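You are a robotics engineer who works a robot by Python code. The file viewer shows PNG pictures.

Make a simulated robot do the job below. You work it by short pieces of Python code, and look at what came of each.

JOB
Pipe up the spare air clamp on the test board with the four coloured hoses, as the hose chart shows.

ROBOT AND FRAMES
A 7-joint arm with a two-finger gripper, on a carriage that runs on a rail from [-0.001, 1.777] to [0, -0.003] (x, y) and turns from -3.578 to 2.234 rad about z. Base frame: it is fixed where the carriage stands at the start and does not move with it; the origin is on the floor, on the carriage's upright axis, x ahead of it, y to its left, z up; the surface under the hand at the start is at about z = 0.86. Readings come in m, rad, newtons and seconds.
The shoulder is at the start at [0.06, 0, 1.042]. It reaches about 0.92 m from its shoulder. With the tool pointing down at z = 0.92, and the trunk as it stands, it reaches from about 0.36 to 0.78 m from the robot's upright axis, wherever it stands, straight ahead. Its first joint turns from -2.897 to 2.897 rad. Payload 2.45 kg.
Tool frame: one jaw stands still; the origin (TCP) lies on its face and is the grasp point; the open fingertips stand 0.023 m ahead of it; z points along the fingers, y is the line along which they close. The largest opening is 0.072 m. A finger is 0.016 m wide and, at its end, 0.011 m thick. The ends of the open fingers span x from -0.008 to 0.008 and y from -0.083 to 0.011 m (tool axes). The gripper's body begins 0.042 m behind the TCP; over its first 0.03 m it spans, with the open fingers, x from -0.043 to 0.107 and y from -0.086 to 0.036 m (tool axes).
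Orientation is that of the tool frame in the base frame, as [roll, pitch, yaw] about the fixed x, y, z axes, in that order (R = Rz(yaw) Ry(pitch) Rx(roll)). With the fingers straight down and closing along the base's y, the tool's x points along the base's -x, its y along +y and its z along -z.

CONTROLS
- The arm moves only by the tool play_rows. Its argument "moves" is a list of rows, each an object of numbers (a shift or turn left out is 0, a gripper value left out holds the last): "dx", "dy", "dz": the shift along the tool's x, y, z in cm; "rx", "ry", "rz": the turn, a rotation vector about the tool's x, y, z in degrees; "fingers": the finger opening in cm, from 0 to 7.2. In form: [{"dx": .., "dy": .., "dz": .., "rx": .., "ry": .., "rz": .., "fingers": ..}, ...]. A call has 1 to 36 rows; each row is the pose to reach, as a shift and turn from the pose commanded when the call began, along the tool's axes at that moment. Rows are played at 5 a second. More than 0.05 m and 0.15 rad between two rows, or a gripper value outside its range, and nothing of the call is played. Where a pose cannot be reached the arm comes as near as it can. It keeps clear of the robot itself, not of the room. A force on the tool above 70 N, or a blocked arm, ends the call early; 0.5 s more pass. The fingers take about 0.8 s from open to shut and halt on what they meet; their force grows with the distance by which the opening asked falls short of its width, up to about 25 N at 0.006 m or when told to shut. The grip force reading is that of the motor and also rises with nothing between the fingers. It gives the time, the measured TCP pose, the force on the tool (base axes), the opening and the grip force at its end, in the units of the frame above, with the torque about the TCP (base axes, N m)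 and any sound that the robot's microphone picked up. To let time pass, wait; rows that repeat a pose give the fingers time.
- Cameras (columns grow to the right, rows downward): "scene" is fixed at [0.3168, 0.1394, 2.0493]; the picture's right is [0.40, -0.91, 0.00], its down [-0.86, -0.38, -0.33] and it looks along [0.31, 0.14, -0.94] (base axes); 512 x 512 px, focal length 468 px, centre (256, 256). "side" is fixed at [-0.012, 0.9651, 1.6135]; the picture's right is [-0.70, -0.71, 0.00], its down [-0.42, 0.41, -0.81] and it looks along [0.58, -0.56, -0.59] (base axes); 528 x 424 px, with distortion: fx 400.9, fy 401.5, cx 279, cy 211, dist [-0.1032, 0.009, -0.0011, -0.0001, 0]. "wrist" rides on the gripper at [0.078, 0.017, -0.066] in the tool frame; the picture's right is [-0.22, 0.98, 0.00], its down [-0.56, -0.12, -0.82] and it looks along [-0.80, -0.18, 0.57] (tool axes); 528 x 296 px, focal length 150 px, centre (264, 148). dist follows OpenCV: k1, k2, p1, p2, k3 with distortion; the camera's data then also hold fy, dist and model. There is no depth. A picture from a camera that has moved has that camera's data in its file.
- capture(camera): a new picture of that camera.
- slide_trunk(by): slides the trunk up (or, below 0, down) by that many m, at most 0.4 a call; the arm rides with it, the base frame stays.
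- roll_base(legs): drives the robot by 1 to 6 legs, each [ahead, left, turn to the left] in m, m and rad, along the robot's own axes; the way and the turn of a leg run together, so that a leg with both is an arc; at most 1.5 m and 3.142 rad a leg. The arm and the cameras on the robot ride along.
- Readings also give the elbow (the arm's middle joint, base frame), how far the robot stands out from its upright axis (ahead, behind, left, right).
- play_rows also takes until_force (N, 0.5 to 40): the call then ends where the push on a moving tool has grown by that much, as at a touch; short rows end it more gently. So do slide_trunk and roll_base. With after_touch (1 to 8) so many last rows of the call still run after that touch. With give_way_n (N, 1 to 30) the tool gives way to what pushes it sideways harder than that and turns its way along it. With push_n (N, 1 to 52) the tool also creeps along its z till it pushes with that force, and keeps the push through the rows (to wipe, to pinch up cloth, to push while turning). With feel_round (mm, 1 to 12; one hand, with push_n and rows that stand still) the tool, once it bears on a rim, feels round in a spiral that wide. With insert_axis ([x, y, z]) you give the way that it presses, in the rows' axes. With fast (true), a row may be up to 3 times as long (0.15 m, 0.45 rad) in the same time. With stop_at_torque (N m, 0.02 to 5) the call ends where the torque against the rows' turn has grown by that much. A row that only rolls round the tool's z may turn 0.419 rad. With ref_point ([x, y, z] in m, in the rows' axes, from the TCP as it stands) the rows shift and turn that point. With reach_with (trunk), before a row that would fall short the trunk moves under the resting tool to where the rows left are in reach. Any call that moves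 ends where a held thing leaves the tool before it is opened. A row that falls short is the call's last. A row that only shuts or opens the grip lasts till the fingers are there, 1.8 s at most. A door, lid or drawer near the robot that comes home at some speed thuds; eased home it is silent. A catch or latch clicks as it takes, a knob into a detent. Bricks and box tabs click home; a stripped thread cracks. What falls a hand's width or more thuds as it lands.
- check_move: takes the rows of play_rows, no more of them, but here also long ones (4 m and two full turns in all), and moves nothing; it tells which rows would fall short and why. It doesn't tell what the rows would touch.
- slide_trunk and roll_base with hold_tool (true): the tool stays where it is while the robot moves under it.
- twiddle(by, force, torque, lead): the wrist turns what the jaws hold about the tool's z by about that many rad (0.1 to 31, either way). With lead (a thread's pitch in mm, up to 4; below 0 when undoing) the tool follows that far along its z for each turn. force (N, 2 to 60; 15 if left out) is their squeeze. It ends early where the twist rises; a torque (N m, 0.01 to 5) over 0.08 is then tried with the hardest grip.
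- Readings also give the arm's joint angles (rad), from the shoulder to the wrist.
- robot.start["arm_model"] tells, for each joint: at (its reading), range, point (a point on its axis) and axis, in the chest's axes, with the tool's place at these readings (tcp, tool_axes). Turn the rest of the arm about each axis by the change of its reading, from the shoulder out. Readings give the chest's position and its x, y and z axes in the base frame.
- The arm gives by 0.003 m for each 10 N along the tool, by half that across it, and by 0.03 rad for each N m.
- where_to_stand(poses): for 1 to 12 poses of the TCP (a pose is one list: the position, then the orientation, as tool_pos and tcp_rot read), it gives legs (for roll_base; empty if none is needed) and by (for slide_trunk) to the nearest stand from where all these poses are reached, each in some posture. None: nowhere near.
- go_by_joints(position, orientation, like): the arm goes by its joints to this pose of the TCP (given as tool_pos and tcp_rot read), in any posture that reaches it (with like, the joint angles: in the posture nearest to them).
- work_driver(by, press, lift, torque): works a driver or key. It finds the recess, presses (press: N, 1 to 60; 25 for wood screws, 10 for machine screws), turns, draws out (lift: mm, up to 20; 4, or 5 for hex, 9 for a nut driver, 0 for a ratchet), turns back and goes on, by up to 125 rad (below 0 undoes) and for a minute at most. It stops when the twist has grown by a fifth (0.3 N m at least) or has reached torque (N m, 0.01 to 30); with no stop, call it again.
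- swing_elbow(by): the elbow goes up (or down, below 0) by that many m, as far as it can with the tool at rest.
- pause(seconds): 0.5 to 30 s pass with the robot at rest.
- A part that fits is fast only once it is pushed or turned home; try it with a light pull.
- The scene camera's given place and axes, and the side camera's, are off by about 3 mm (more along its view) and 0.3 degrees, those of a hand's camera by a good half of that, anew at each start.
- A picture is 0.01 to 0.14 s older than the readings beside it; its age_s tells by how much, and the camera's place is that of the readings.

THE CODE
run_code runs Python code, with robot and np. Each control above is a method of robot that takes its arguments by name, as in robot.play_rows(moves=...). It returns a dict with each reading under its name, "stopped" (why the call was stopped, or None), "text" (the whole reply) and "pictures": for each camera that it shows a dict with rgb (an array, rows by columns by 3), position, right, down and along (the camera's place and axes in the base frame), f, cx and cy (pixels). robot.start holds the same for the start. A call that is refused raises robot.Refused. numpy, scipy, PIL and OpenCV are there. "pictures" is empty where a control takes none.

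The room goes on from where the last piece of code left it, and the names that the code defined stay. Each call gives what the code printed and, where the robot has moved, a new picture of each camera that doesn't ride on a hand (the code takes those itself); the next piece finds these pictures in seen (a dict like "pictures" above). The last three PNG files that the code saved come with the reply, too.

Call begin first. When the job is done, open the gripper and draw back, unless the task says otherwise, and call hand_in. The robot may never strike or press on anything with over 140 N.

Request:
begin()

```text
The code runs in /workdir/runs/start0.
time: 0.0
tool_pos: [0.3433, 0.1463, 1.1893]
tcp_rot: [3.14, 0.001, -3.141]
force: [0.3, 0.0, 0.8]
wrist_torque: [-0.02, 0.02, 0.02]
gripper_width: 0.0719
grasp_force: 0.1
joint angles: [0.152, -0.11, 0.572, 2.019, -0.351, 1.438, -0.017]
elbow: [0.049, 0.0216, 1.4497]
trunk travel left (down, up): [-0.525, 0.065]
robot x, y, heading: [-0.0027, 0.0031, -0.005]
stands out: [0.391, 0.228, 1.987, 0.218]
chest position: [0.0004, -0.0003, 1.0419]
chest axes: [[1.0, 0.0, 0.0], [0.0, 1.0, 0.0], [0.0, 0.0, 1.0]]
at 0 s; pictures: scene, side
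```

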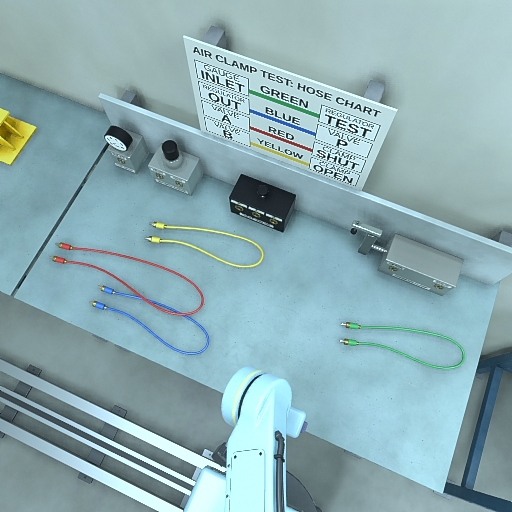

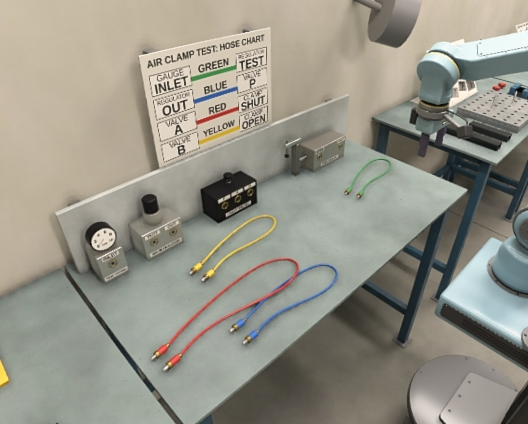

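```python
import numpy as np, cv2
from PIL import Image
print(robot.start.keys())
for k,v in robot.start.items():
    if k not in('pictures','text'): print(k,v)
for n,p in robot.start['pictures'].items():
    print(n,{k:v for k,v in p.items() if k!='rgb'})
    im=Image.fromarray(p['rgb']); im=im.resize((im.width*3,im.height*3),Image.LANCZOS); im.save(f'{n}0.png')
r=robot.capture(camera='wrist')
print(r.keys())
p=r['pictures']['wrist'];print({k:v for k,v in p.items() if k!='rgb'})
im=Image.fromarray(p['rgb']); im=im.resize((im.width*2,im.height*2),Image.LANCZOS); im.save(f'w0.png')
```

```text
dict_keys(['stopped', 'text', 'time', 'tool_pos', 'tcp_rot', 'force', 'wrist_torque', 'gripper_width', 'grasp_force', 'joint angles', 'elbow', 'trunk travel left (down, up)', 'robot x, y, heading', 'stands out', 'chest position', 'chest axes', 'pictures', 'arm_model'])
stopped None
time 0.0
tool_pos [0.3433, 0.1463, 1.1893]
tcp_rot [3.14, 0.001, -3.141]
force [0.3, 0.0, 0.8]
wrist_torque [-0.02, 0.02, 0.02]
gripper_width 0.0719
grasp_force 0.1
joint angles [0.152, -0.11, 0.572, 2.019, -0.351, 1.438, -0.017]
elbow [0.049, 0.0216, 1.4497]
trunk travel left (down, up) [-0.525, 0.065]
robot x, y, heading [-0.0027, 0.0031, -0.005]
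stands out [0.391, 0.228, 1.987, 0.218]
chest position [0.0004, -0.0003, 1.0419]
chest axes [[1.0, 0.0, 0.0], [0.0, 1.0, 0.0], [0.0, 0.0, 1.0]]
arm_model {'at': [0.15202, -0.10943, 0.57264, 2.01952, -0.35046, 1.43902, -0.01763], 'range': [[-2.86234, 2.86234], [-1.46608, 2.05949], [-2.56563, 2.56563], [0.03491, 2.56563], [-2.86234, 2.86234], [-2.86234, 2.86234], [-3.00197, 3.00197]], 'point': [[0.06, 0.0, -0.1684], [0.06, 0.0, 0.0], [0.0469, 0.002, 0.121], [0.0509, 0.0224, 0.407], [0.152, 0.0672, 0.4066], [0.3426, 0.1469, 0.3298], [0.3426, 0.1469, 0.2598]], 'axis': [[0.0, 0.0, -1.0], [0.1514, 0.9885, 0.0], [-0.1079, 0.0165, 0.994], [-0.4051, 0.9123, -0.0592], [0.8648, 0.3614, -0.3485], [0.0149, 0.8656, -0.5005], [0.0005, -0.0004, -1.0]], 'slides': [False, False, False, False, False, False, False], 'tcp': [0.3427, 0.1468, 0.1482], 'tool_axes': [[-1.0, -0.0007, -0.0005], [-0.0007, 1.0, -0.0004], [0.0005, -0.0004, -1.0]]}
scene {'position': array([0.3168, 0.1394, 2.0493]), 'right': array([ 0.4037, -0.9149,  0.    ]), 'down': array([-0.8622, -0.3805, -0.3344]), 'along': array([ 0.3059,  0.135 , -0.9424]), 'f': 468.3, 'cx': 256.0, 'cy': 256.0, 'age_s': 0.071}
wrist {'position': array([0.2656, 0.1639, 1.2558]), 'right': array([2.173e-01, 9.761e-01, 6.000e-04]), 'down': array([ 0.5594, -0.1251,  0.8194]), 'along': array([ 0.7999, -0.1777, -0.5733]), 'f': 149.7, 'cx': 264.0, 'cy': 148.0, 'age_s': 0.076}
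side {'position': array([-0.012 ,  0.9651,  1.6135]), 'right': array([-0.6991, -0.715 ,  0.    ]), 'down': array([-0.4219,  0.4126, -0.8073]), 'along': array([ 0.5772, -0.5644, -0.5901]), 'f': 400.9, 'cx': 279.0, 'cy': 211.0, 'fy': 401.5, 'dist': array([-1.032e-01,  9.000e-03, -1.100e-03, -1.000e-04,  0.000e+00]), 'model': 'radial', 'age_s': 0.096}
dict_keys(['stopped', 'text', 'taken', 'pictures'])
{'position': array([0.2656, 0.1639, 1.2558]), 'right': array([2.173e-01, 9.761e-01, 6.000e-04]), 'down': array([ 0.5594, -0.1251,  0.8194]), 'along': array([ 0.7999, -0.1777, -0.5733]), 'f': 149.7, 'cx': 264.0, 'cy': 148.0, 'age_s': 0.076}
at 0 s; pictures: wrist0.png, side0.png, w0.png
```

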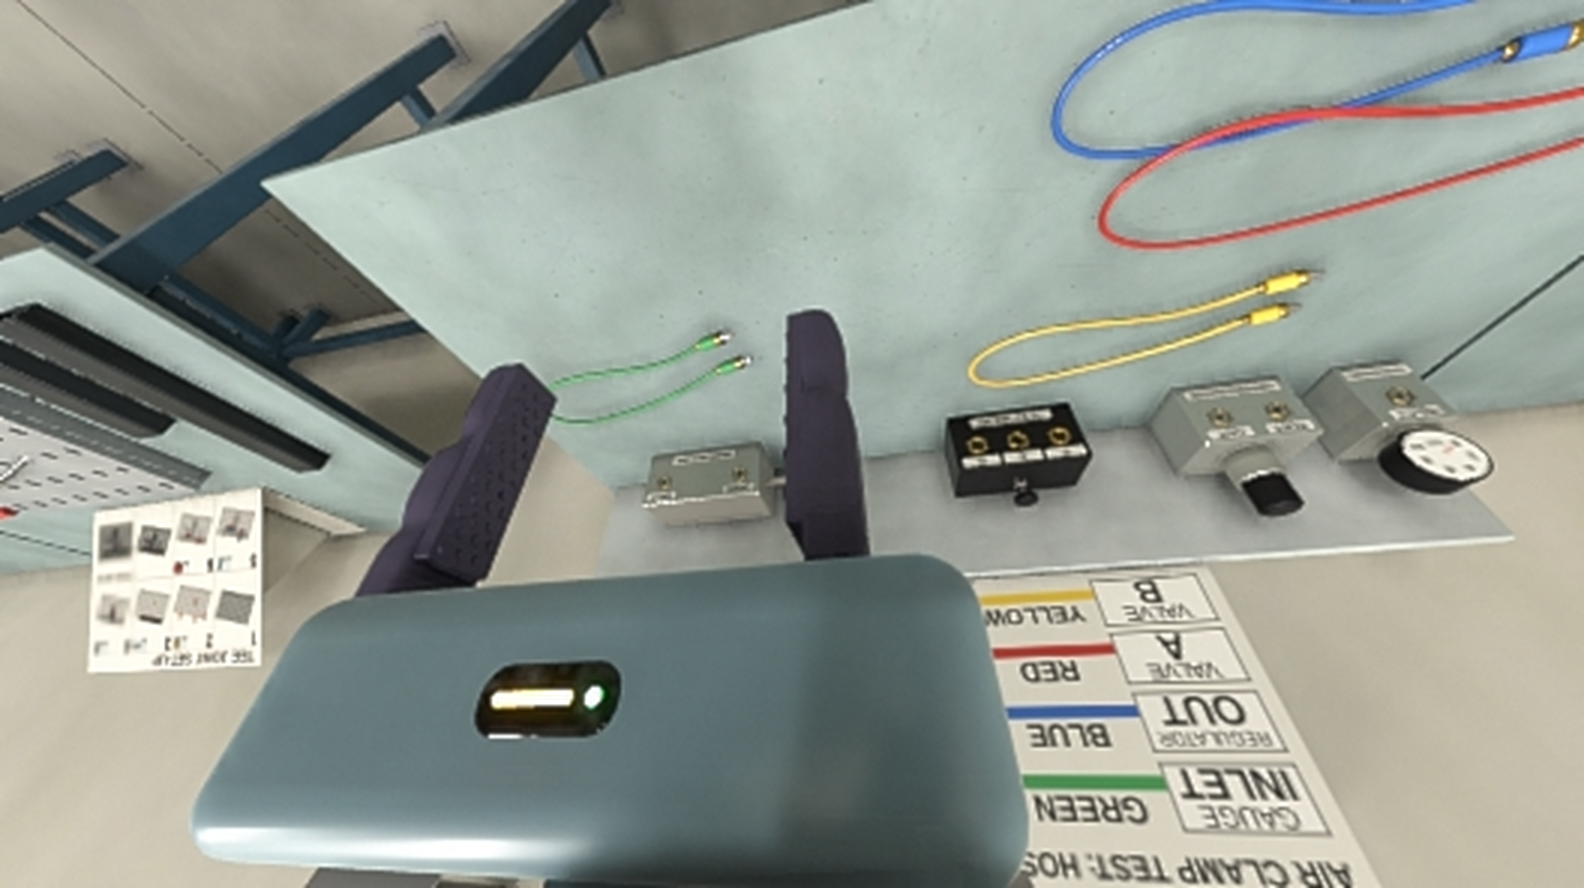

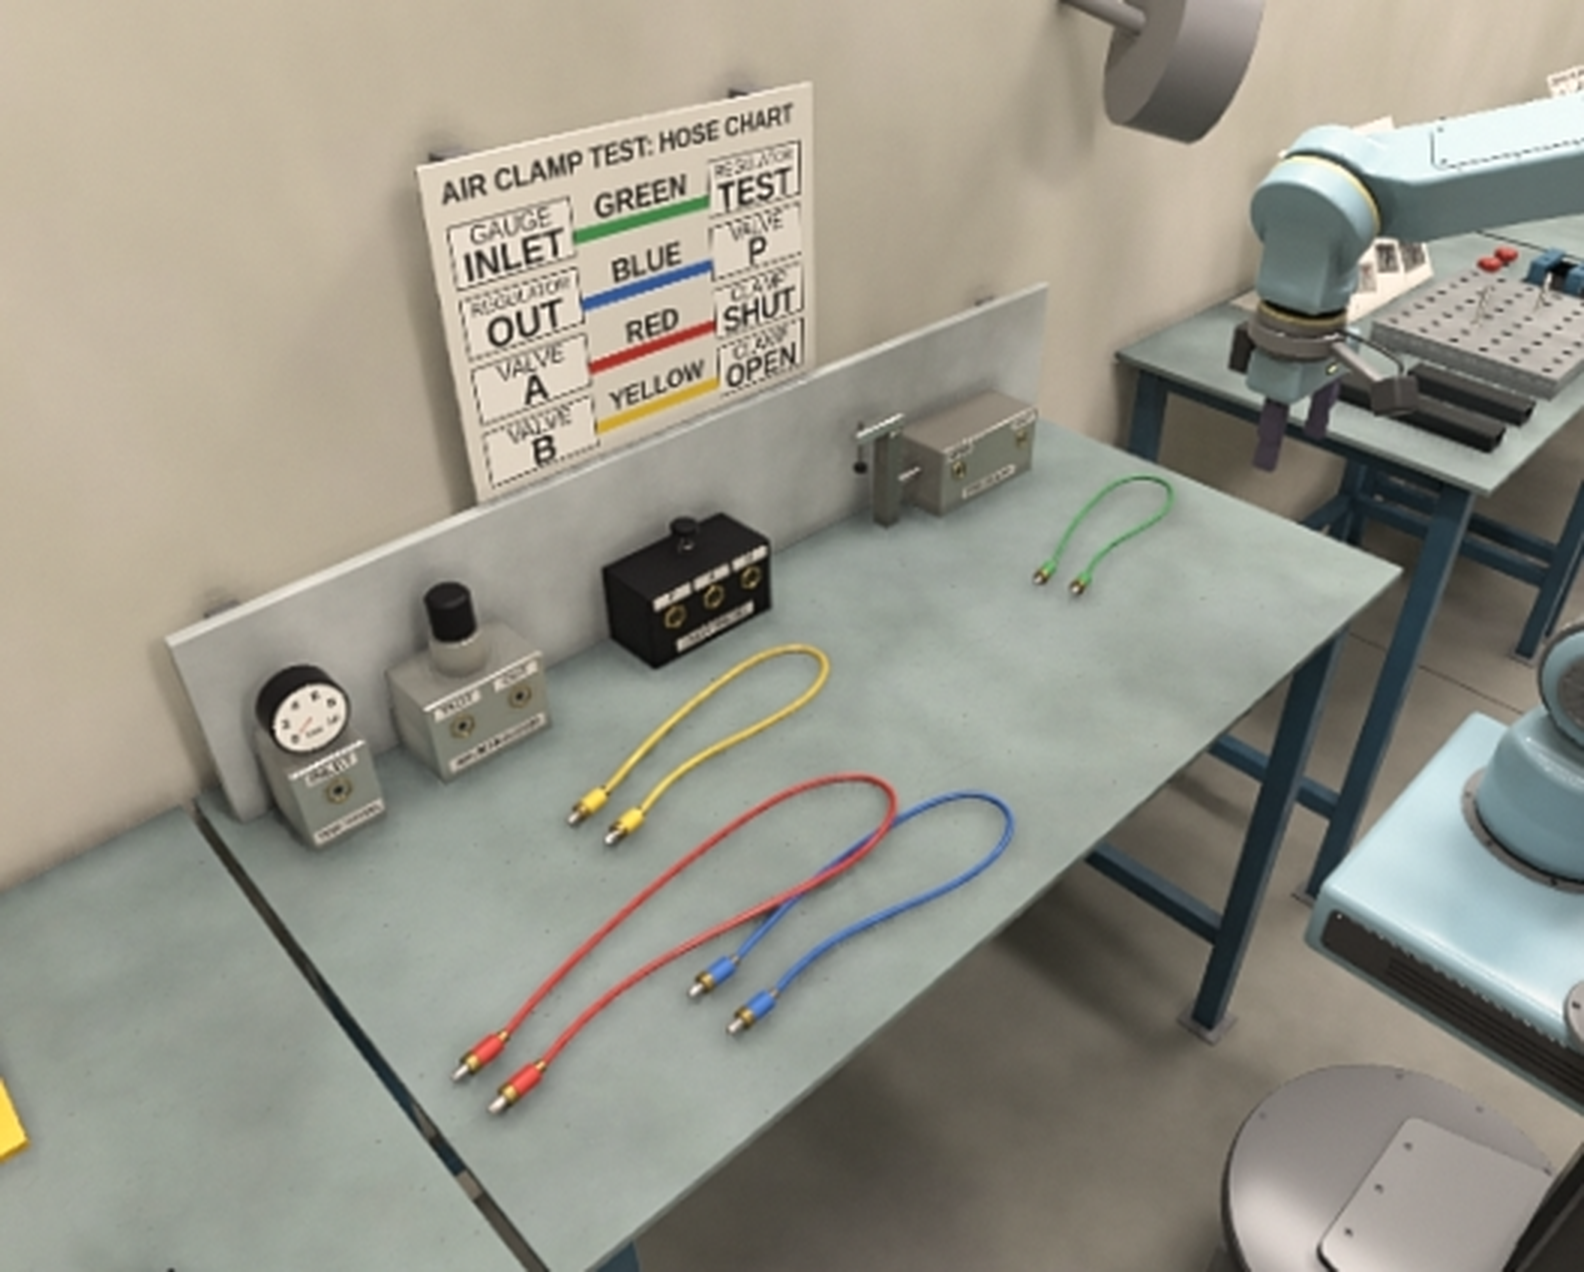

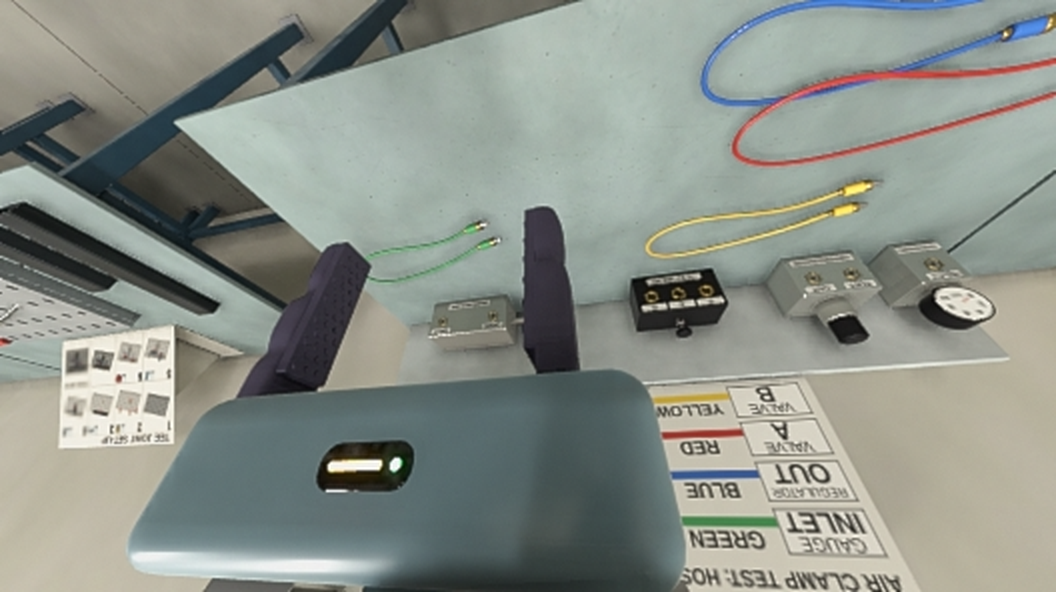

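View /workdir/runs/start0/scene0.png

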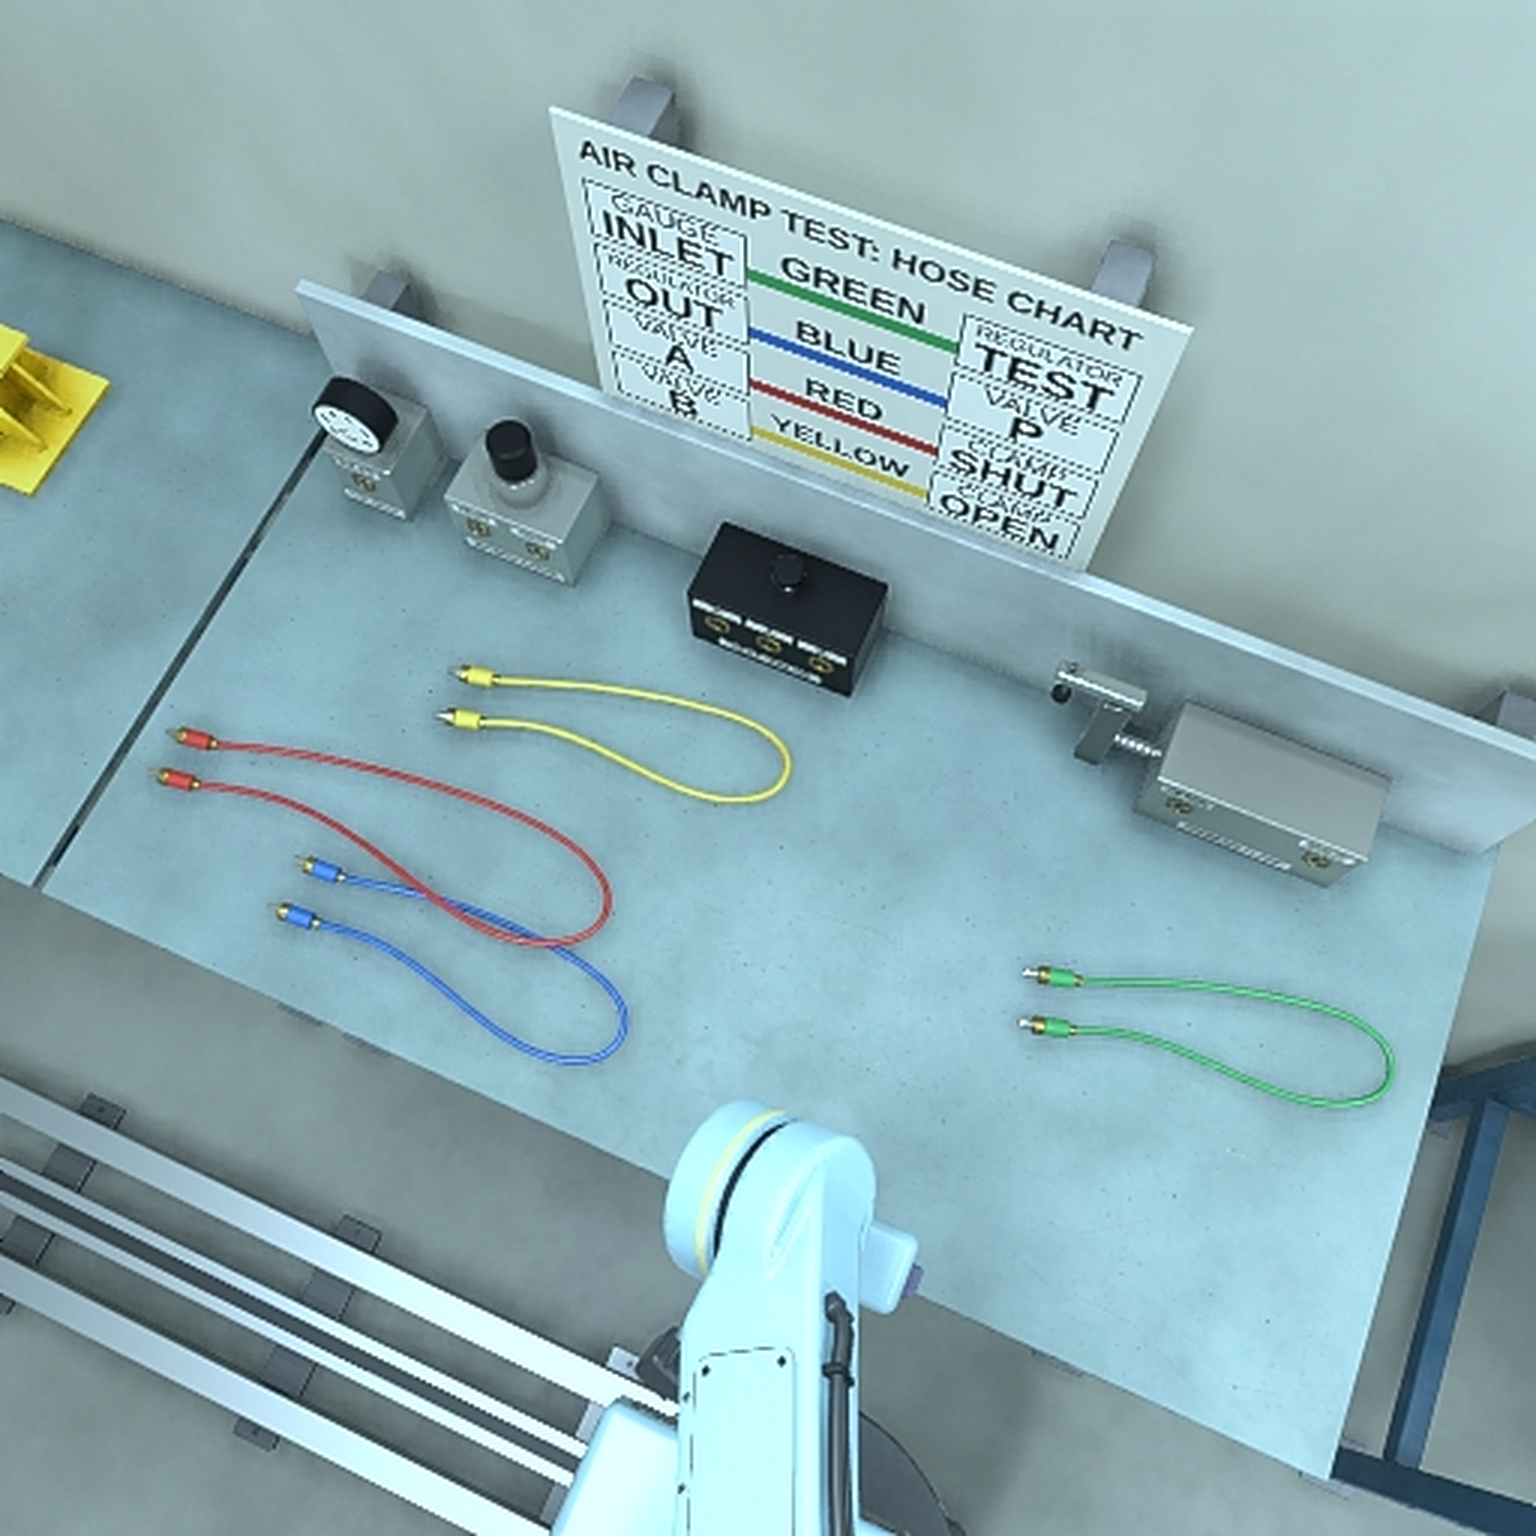

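```python
from scipy.spatial.transform import Rotation as Rot
np.set_printoptions(precision=4,suppress=True,linewidth=160)
def ray(p,u,v):
    fx=p['f'];fy=p.get('fy',fx)
    if 'dist' in p:
        K=np.array([[fx,0,p['cx']],[0,fy,p['cy']],[0,0,1.]])
        x,y=cv2.undistortPoints(np.array([[[u,v]]],float),K,np.array(p['dist']))[0,0]
    else: x=(u-p['cx'])/fx;y=(v-p['cy'])/fy
    d=np.array(p['right'])*x+np.array(p['down'])*y+np.array(p['along'])
    return np.array(p['position']),d/np.linalg.norm(d)
def proj(p,X):
    X=np.atleast_2d(X)-np.array(p['position'])
    c=np.stack([X@p['right'],X@p['down'],X@p['along']],1)
    x=c[:,0]/c[:,2];y=c[:,1]/c[:,2]
    if 'dist' in p:
        k1,k2,p1,p2,k3=p['dist'];r2=x*x+y*y;s=1+k1*r2+k2*r2*r2+k3*r2**3
        x,y=x*s+2*p1*x*y+p2*(r2+2*x*x),y*s+p1*(r2+2*y*y)+2*p2*x*y
    return np.stack([x*p['f']+p['cx'],y*p.get('fy',p['f'])+p['cy']],1)
def tri(rays):
    A=np.zeros((3,3));b=np.zeros(3)
    for o,d in rays:
        M=np.eye(3)-np.outer(d,d);A+=M;b+=M@o
    X=np.linalg.solve(A,b)
    return X,np.array([np.linalg.norm(np.cross(X-o,d)) for o,d in rays])
def onz(p,u,v,z):
    o,d=ray(p,u,v);return o+d*(z-o[2])/d[2]
def onx(p,u,v,x):
    o,d=ray(p,u,v);return o+d*(x-o[0])/d[0]
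S0=robot.start['pictures']['scene'];D0=robot.start['pictures']['side']
pts={'inlet':((364,482),(339,791)),'test':((479,527),(461,725)),'out':((538,549),(519,695)),
'v1':((718,623),(675,617)),'v2':((769,643),(713,596)),'v3':((822,663),(752,577)),'c1':((1179,803),(959,469)),'c2':((1317,859),(1023,437)),
'y1':((479,677),(594,799)),'y2':((467,718),(629,822)),'r1':((198,739),(488,1050)),'r2':((179,779),(524,1081)),'b1':((325,870),(718,972)),'b2':((301,916),(759,1007)),
'g1':((1062,977),(1047,570)),'g2':((1056,1027),(1082,582)),'tablecorner':((1330,1478),(1402,570)),'boardTL':((297,290),(167,640)),'chartTL':((551,108),(416,167)),'chartTR':((1193,329),(812,84))}
for k,(a,b) in pts.items():
    X,e=tri([ray(S0,a[0]/3,a[1]/3),ray(D0,b[0]/3,b[1]/3)]);print(k,X,e)
```

```text
inlet [0.7927 0.7577 0.9198] [0.0046 0.0046]
test [0.7938 0.6384 0.9213] [0.005 0.005]
out [0.7944 0.5782 0.9217] [0.0041 0.0041]
v1 [0.7929 0.3987 0.921 ] [0.0036 0.0036]
v2 [0.793  0.3493 0.9225] [0.0038 0.0038]
v3 [0.793  0.2983 0.9227] [0.0025 0.0025]
c1 [ 0.7935 -0.0279  0.9264] [0.0013 0.0013]
c2 [ 0.7923 -0.1479  0.9272] [0.0008 0.0008]
y1 [0.6751 0.5849 0.8781] [0.0044 0.0044]
y2 [0.636  0.5773 0.8733] [0.0037 0.0037]
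r1 [0.5212 0.7892 0.8723] [0.004 0.004]
r2 [0.4817 0.7843 0.8723] [0.0039 0.0039]
b1 [0.4613 0.6239 0.8718] [0.0037 0.0037]
b2 [0.417  0.6224 0.8704] [0.0031 0.0031]
g1 [0.6286 0.0064 0.8755] [0.0018 0.0018]
g2 [ 0.5872 -0.0034  0.8746] [0.0018 0.0018]
tablecorner [ 0.3502 -0.313   0.8619] [0.0005 0.0005]
boardTL [0.8735 0.8245 1.0668] [0.0077 0.0077]
chartTL [0.8839 0.5384 1.3681] [0.0044 0.0044]
chartTR [0.8842 0.1214 1.369 ] [0.001 0.001]
at 0 s; pictures: none, as the robot has not moved
```

```python
ST={'r':robot.start}
def upd(r):
    if 'tool_pos' in r: ST['r']=r
    return r
def pose():
    r=ST['r'];return np.array(r['tool_pos']),Rot.from_euler('xyz',r['tcp_rot']).as_matrix()
def brief(r=None):
    r=r or ST['r']
    print('t',r['time'],'pos',r['tool_pos'],'rot',r['tcp_rot'],'F',r['force'],'T',r['wrist_torque'],'w',r['gripper_width'],'gf',r['grasp_force'],'stop',r['stopped'])
    print('   q',r['joint angles'],'elbow',r['elbow'],'base',r['robot x, y, heading'],'chest',r['chest position'])
def cap(cam='wrist'):
    return robot.capture(camera=cam)['pictures'][cam]
def save(p,name,s=3,box=None,rot=False):
    im=Image.fromarray(p['rgb'] if isinstance(p,dict) else p)
    if box: im=im.crop(box)
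    im=im.resize((int(im.width*s),int(im.height*s)),Image.BICUBIC)
    if rot: im=im.rotate(180)
    im.save(name+'.png')
def Rtool(yaw,tilt):
    # plug direction (tool -x side) heading yaw (deg), fingers tilted forward by tilt (deg)
    t=np.radians(tilt)
    R=np.array([[-np.cos(t),0,-np.sin(t)],[0,1,0],[np.sin(t),0,-np.cos(t)]]).T
    return Rot.from_euler('z',yaw,degrees=True).as_matrix()@R
def mkrows(way,p0=None,R0=None,step=0.03,astep=0.1,fingers=None):
    if p0 is None: p0,R0=pose()
    rows=[];pa,Ra=p0,R0
    for pb,Rb in way:
        pb=np.array(pb,float)
        rv=Rot.from_matrix(Ra.T@Rb).as_rotvec()
        n=max(1,int(np.ceil(max(np.linalg.norm(pb-pa)/step,np.linalg.norm(rv)/astep))))
        for i in range(1,n+1):
            p=pa+(pb-pa)*i/n;R=Ra@Rot.from_rotvec(rv*i/n).as_matrix()
            d=R0.T@(p-p0)*100;w=np.degrees(Rot.from_matrix(R0.T@R).as_rotvec())
            row=dict(dx=float(d[0]),dy=float(d[1]),dz=float(d[2]),rx=float(w[0]),ry=float(w[1]),rz=float(w[2]))
            if fingers is not None: row['fingers']=fingers
            rows.append(row)
        pa,Ra=pb,Rb
    return rows
r=upd(robot.roll_base(legs=[[0,0.35,0]]));print(r['text'])
print(robot.check_move(moves=mkrows([([0.66,0.35,1.0],Rtool(0,10))]))['text'])
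save(cap(),'w1',3)
```

```text
time: 2.4
tool_pos: [0.342, 0.4987, 1.191]
tcp_rot: [3.14, -0.001, -3.137]
force: [0.4, -0.3, -0.5]
wrist_torque: [0.02, -0.03, 0.03]
gripper_width: 0.0719
grasp_force: 0.1
joint angles: [0.152, -0.11, 0.572, 2.019, -0.351, 1.44, -0.017]
elbow: [0.051, 0.3737, 1.4494]
trunk travel left (down, up): [-0.525, 0.065]
robot x, y, heading: [-0.0004, 0.3524, 0.001]
stands out: [0.391, 0.228, 1.637, 0.563]
chest position: [-0.0005, 0.3505, 1.0406]
chest axes: [[1.0, 0.003, 0.0], [-0.003, 1.0, 0.0001], [0.0, -0.0001, 1.0]]
every row is in reach
at 2 s; pictures: scene, side, w1.png
```

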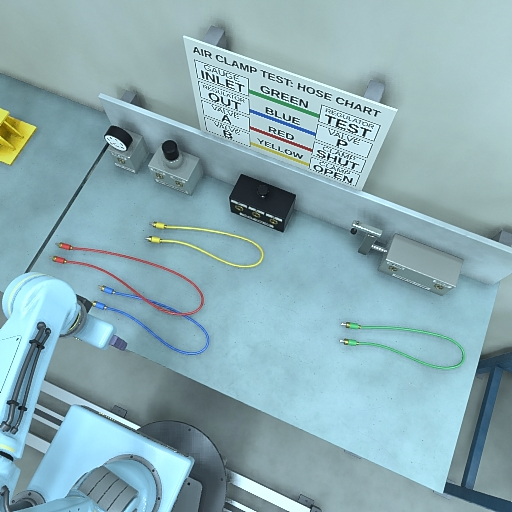

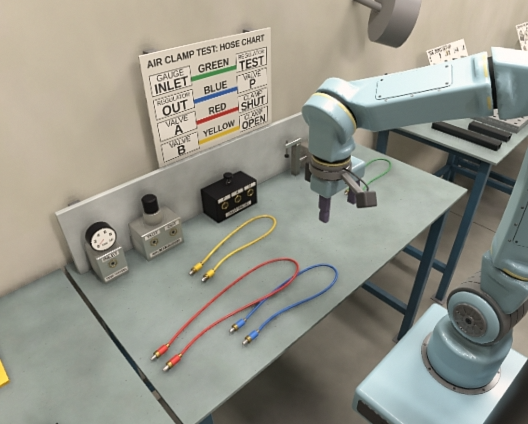

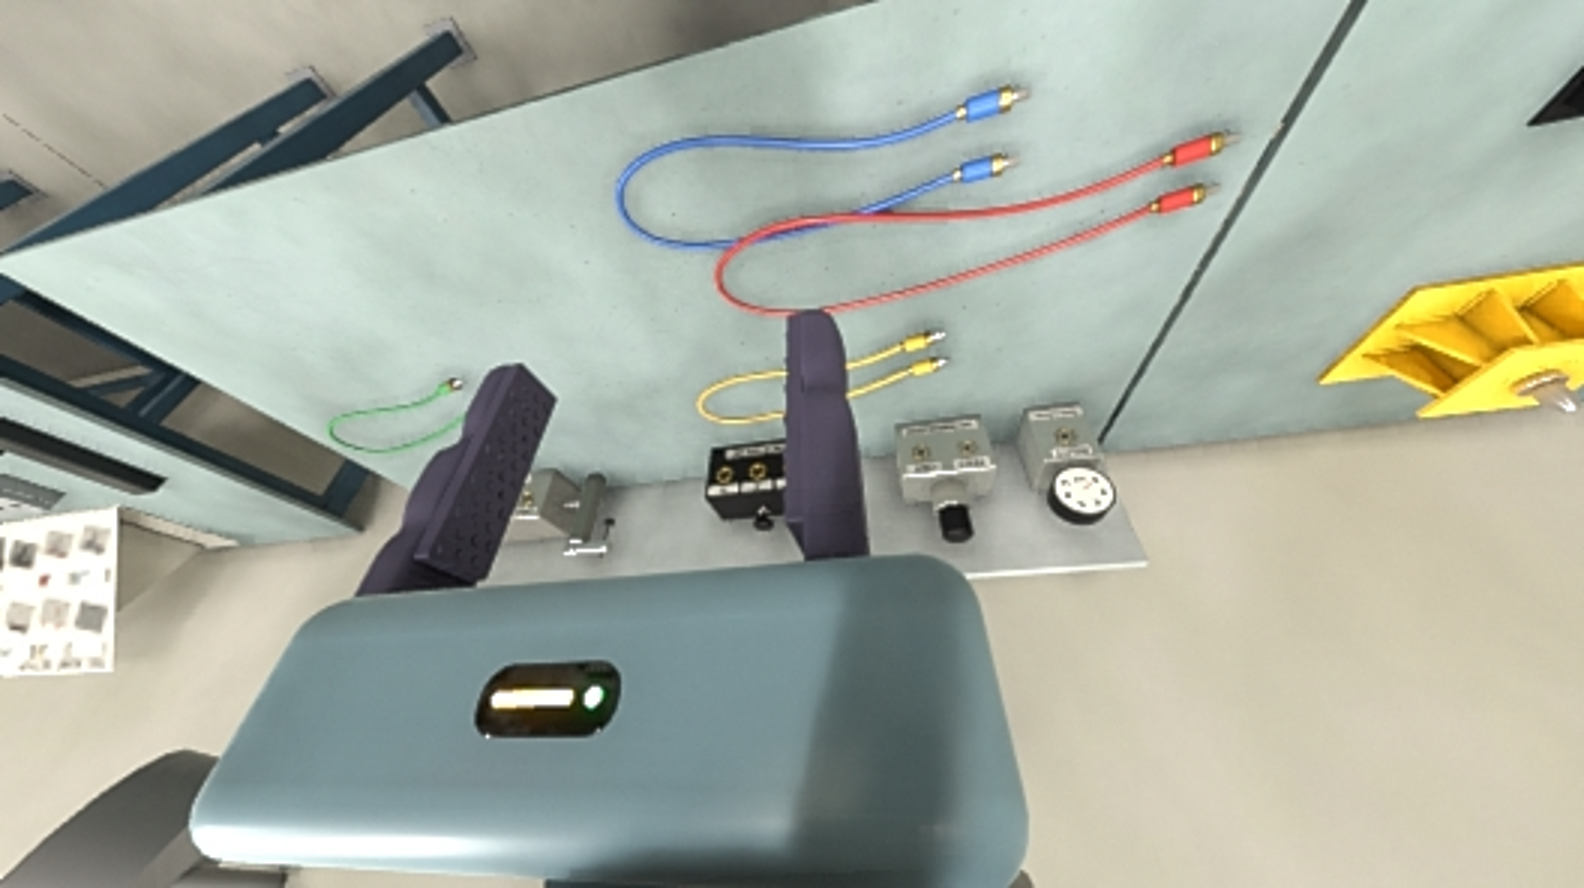

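```python
def go(way,step=0.03,astep=0.1,fingers=None,hold=0,quiet=False,**kw):
    if isinstance(way,tuple): way=[way]
    rows=mkrows(way,step=step,astep=astep,fingers=fingers)
    rows+= [rows[-1]]*hold
    assert len(rows)<=36,len(rows)
    r=upd(robot.play_rows(moves=rows,**kw))
    if not quiet or r['stopped']: brief(r)
    for l in r['text'].split('\n'):
        if not any(l.startswith(k) for k in ['time','tool_pos','tcp_rot','force:','wrist_torque','gripper_width','grasp_force','joint angles','elbow','trunk travel','robot x','stands out','chest']): print('   >>',l)
    return r
VW=[]
go([([0.55,0.42,1.08],Rtool(0,10)),([0.715,0.385,0.965],Rtool(0,10))])
p=cap();VW.append(p);save(p,'w2',3,rot=True)
```

```text
t 6.1 pos [0.7146, 0.3843, 0.9657] rot [-3.139, 0.173, -3.139] F [-0.2, -0.4, 0.1] T [0.0, 0.03, 0.01] w 0.0719 gf 0.0 stop None
   q [0.134, 0.873, 0.347, 1.276, -0.639, 1.026, 0.009] elbow [0.3915, 0.3227, 1.2759] base [-0.001, 0.3533, 0.004] chest [-0.0008, 0.3506, 1.0418]
   >> joints allow a turn about the tool's z of: [4.712, -3.142]
at 6 s; pictures: scene, side, w2.png
```

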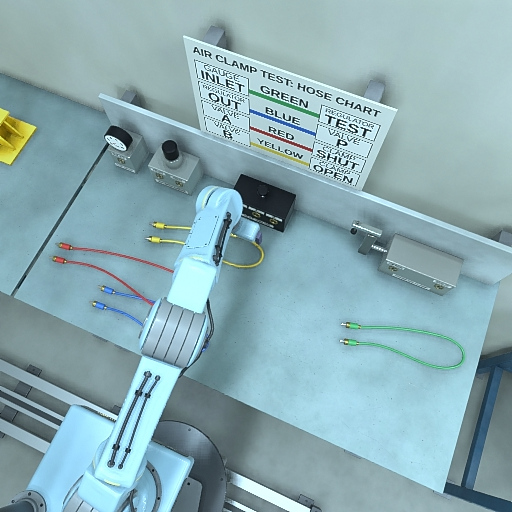

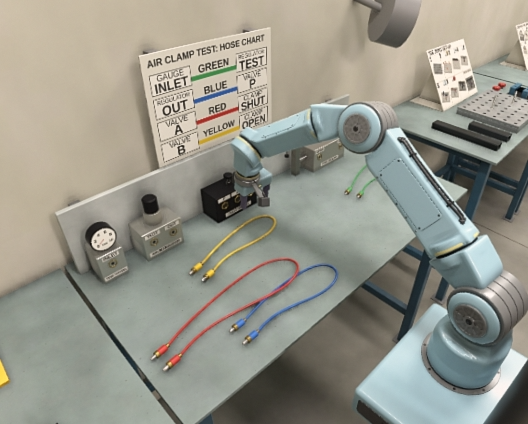

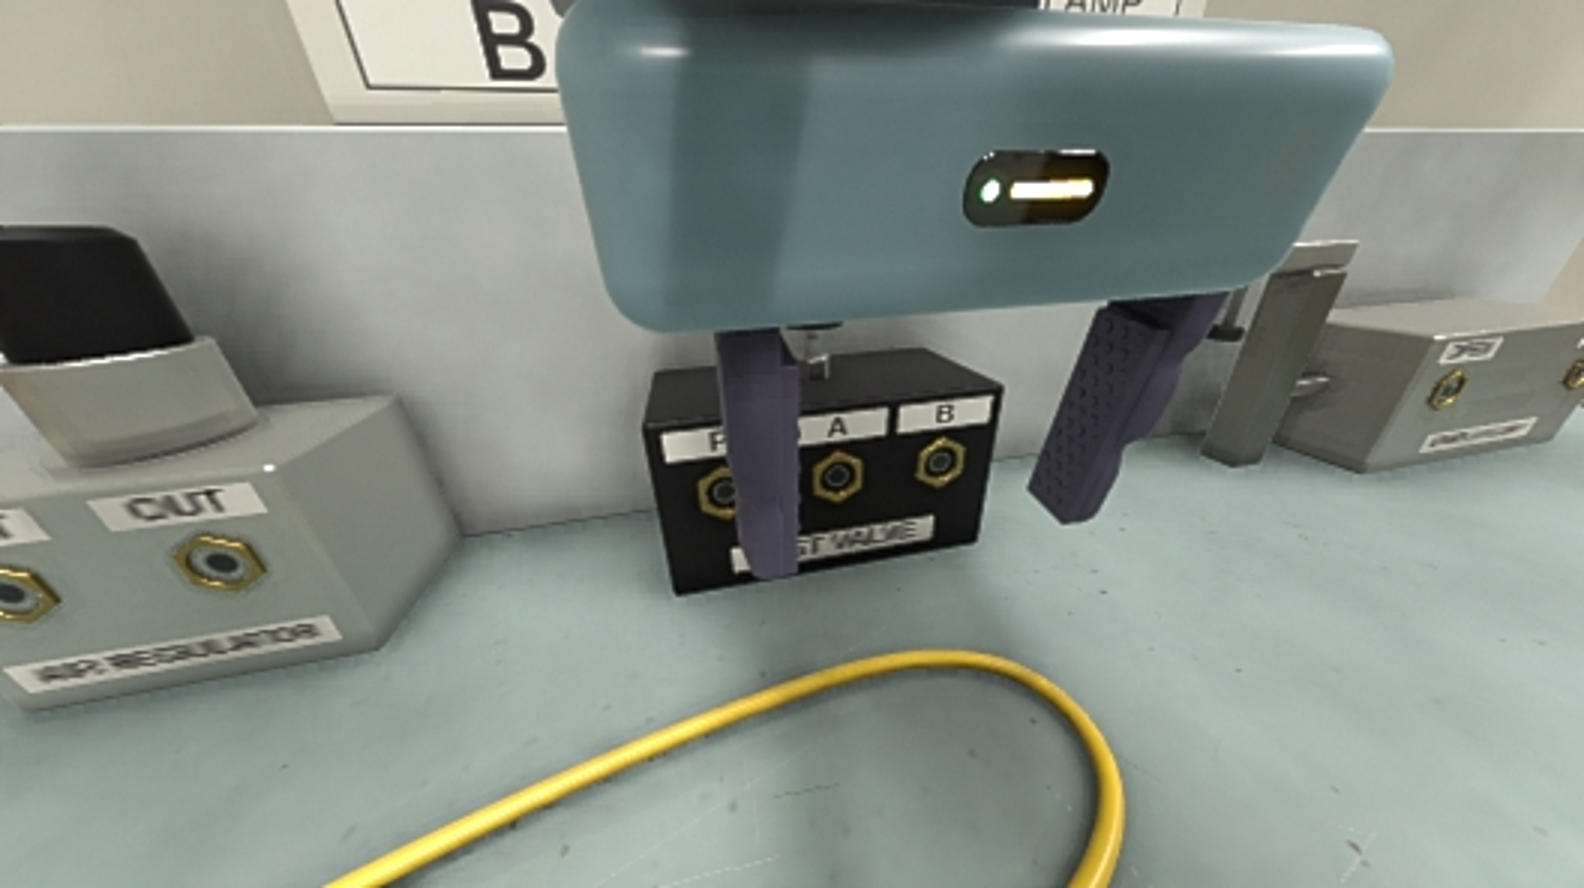

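```python
def look(pos,R,name=None,**kw):
    go((pos,R),quiet=True,**kw);p=cap();p['tp'],p['tR']=pose();VW.append(p)
    if name: save(p,name,3)
    return p
VW[0]['tp'],VW[0]['tR']=pose()
look([0.735,0.43,0.935],Rtool(0,15),'a1')
look([0.735,0.375,0.935],Rtool(0,15),'a2')
look([0.735,0.325,0.935],Rtool(0,15),'a3')
brief()
```

```text
>> joints allow a turn about the tool's z of: [4.014, -3.316]
   >> joints allow a turn about the tool's z of: [4.189, -3.316]
   >> joints allow a turn about the tool's z of: [4.189, -3.142]
t 8.9 pos [0.7327, 0.3251, 0.9346] rot [3.137, 0.26, 3.141] F [0.5, 0.2, 0.0] T [0.0, 0.01, 0.01] w 0.0719 gf 0.1 stop None
   q [0.243, 0.925, 0.374, 1.288, -0.648, 0.859, 0.009] elbow [0.3975, 0.2851, 1.2583] base [-0.001, 0.3533, 0.004] chest [-0.0006, 0.3505, 1.0417]
at 9 s; pictures: scene, side, a1.png, a2.png, a3.png
```

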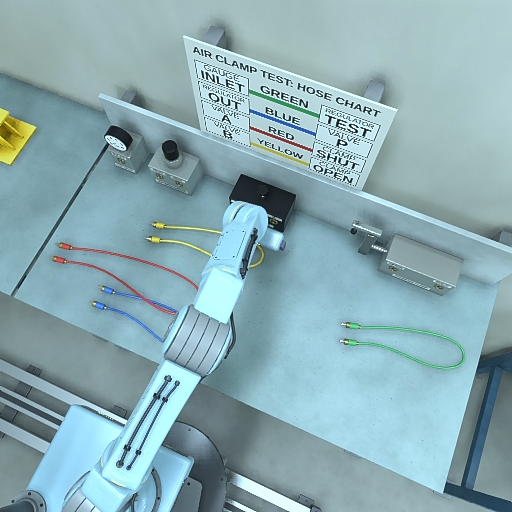

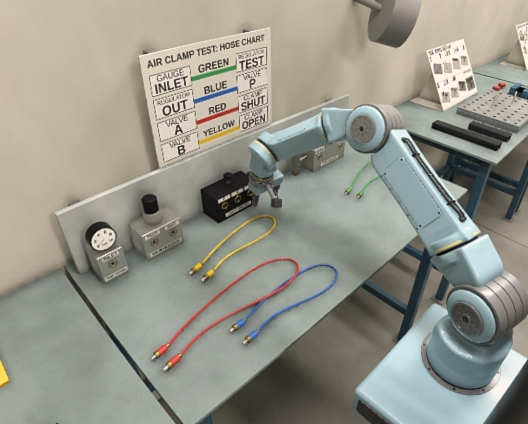

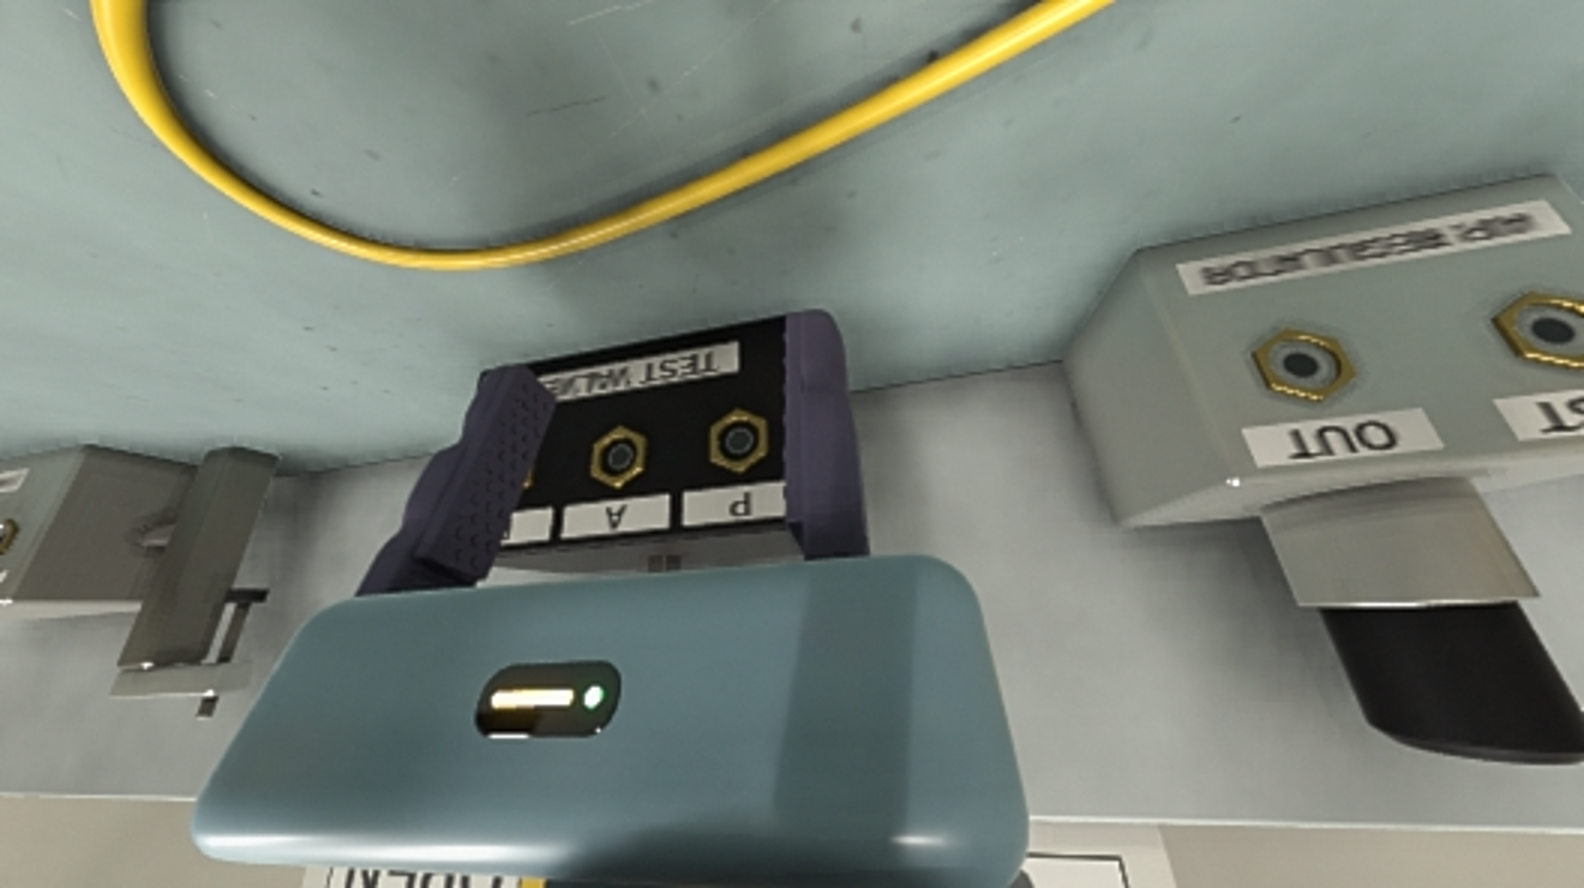

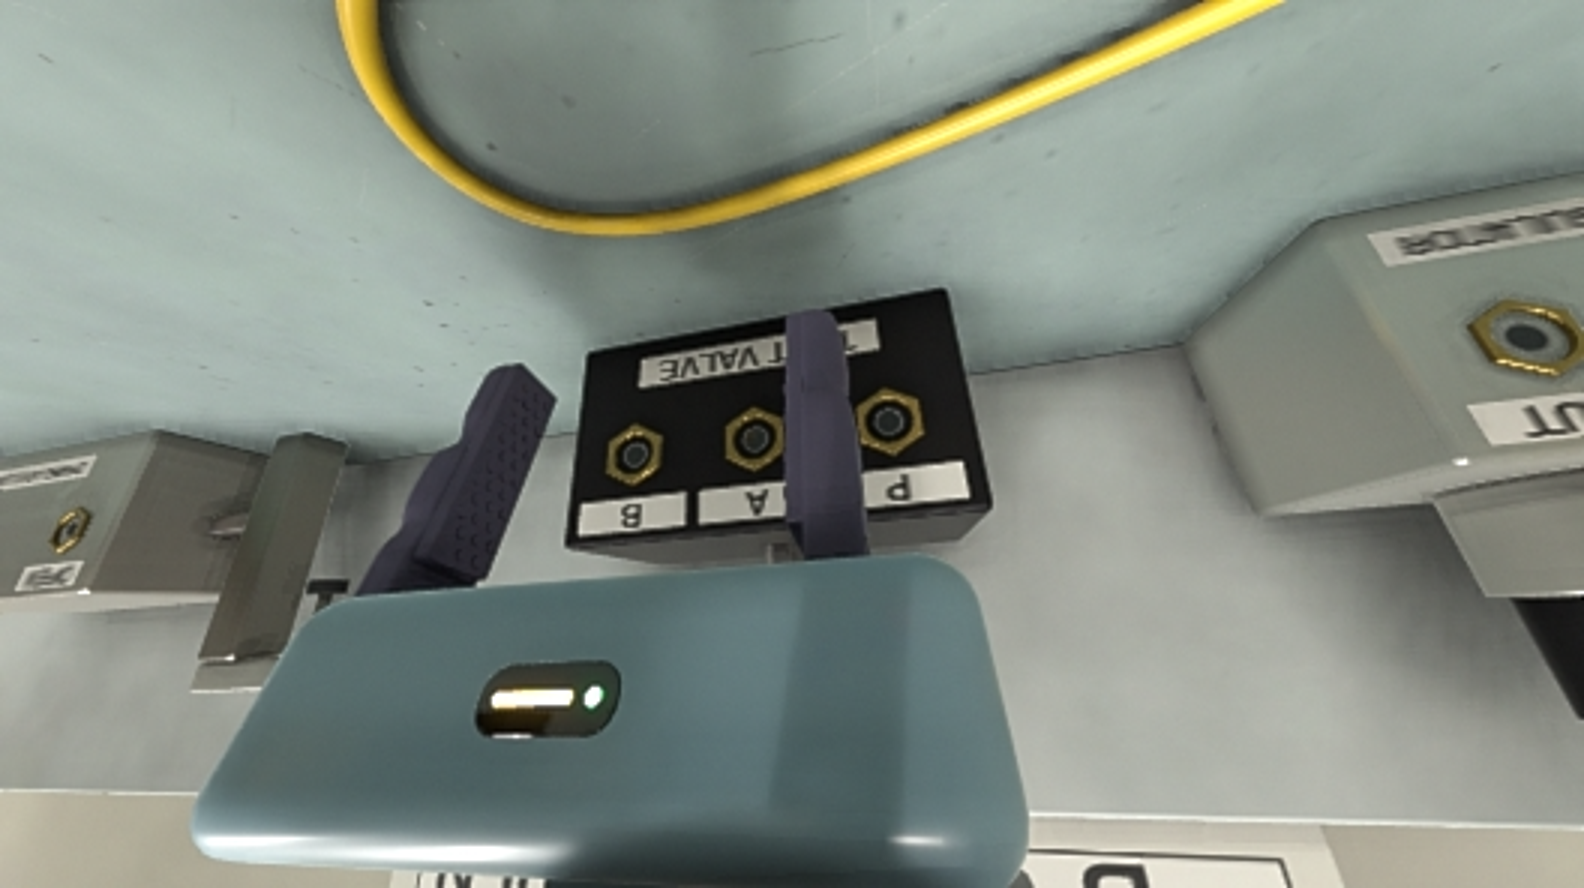

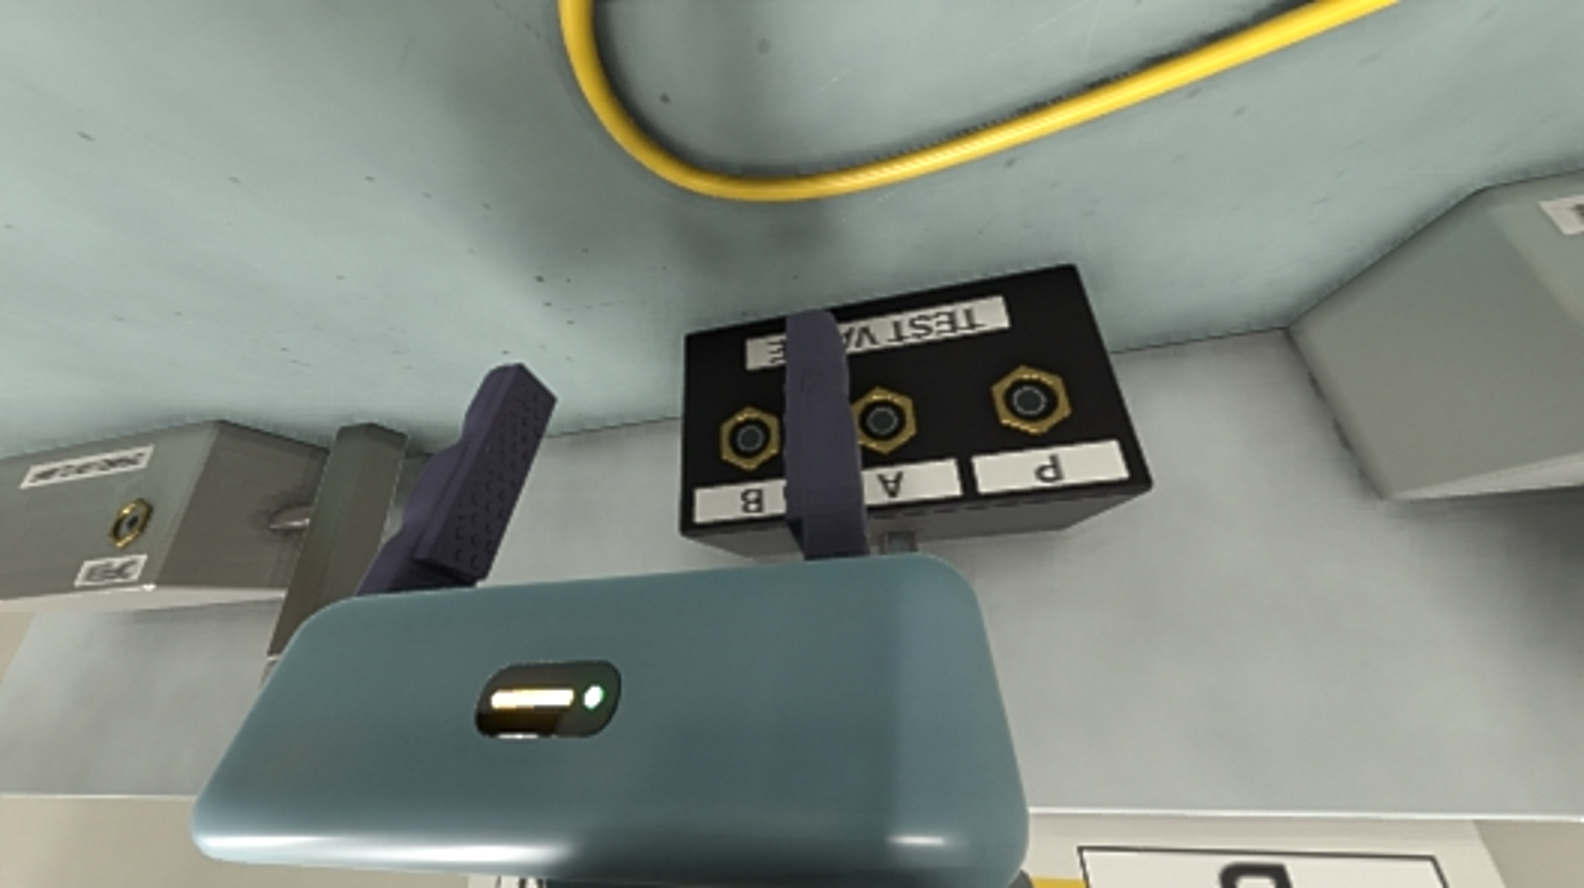

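```python
_ig=['time','tool_pos','tcp_rot','force:','wrist_torque','gripper_width','grasp_force','joint angles','elbow','trunk travel','robot x','stands out','chest','joints allow']
def extra(r):
    for l in r['text'].split('\n'):
        if not any(l.startswith(k) for k in _ig): print('   >>',l)
def play(rows,quiet=False,**kw):
    r=upd(robot.play_rows(moves=rows,**kw))
    if not quiet or r['stopped']: brief(r)
    extra(r);return r
def go(way,step=0.03,astep=0.1,fingers=None,hold=0,quiet=False,**kw):
    if isinstance(way,tuple): way=[way]
    rows=mkrows(way,step=step,astep=astep,fingers=fingers)
    rows+= [rows[-1]]*hold
    assert len(rows)<=36,len(rows)
    return play(rows,quiet,**kw)
def roll(y,**kw):
    b=ST['r']['robot x, y, heading']
    r=upd(robot.roll_base(legs=[[0,float(y-b[1]),0]],**kw));brief(r);extra(r);return r
go(([0.69,0.325,0.97],Rtool(0,15)),quiet=True)
roll(0.0)
look([0.735,0.02,0.935],Rtool(0,15),'a1')
look([0.735,-0.06,0.935],Rtool(0,15),'a2')
look([0.735,-0.12,0.935],Rtool(0,15),'a3')
brief()
```

```text
t 12.4 pos [0.6919, -0.0214, 0.9711] rot [-3.135, 0.262, -3.134] F [0.6, -0.2, 0.4] T [-0.01, 0.02, -0.01] w 0.0719 gf 0.1 stop None
   q [0.272, 0.782, 0.379, 1.471, -0.623, 0.81, 0.045] elbow [0.3639, -0.0692, 1.3029] base [0.0029, 0.0025, 0.011] chest [0.0001, 0.0003, 1.0421]
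t 15.4 pos [0.7345, -0.1212, 0.9353] rot [-3.14, 0.267, 3.141] F [-0.4, 0.2, -0.4] T [-0.01, 0.0, 0.02] w 0.0719 gf 0.1 stop None
   q [0.389, 0.951, 0.379, 1.232, -0.609, 0.881, -0.183] elbow [0.3901, -0.1185, 1.2488] base [0.0002, 0.0022, 0.008] chest [0.0005, 0.0012, 1.0422]
at 15 s; pictures: scene, side, a1.png, a2.png, a3.png
```

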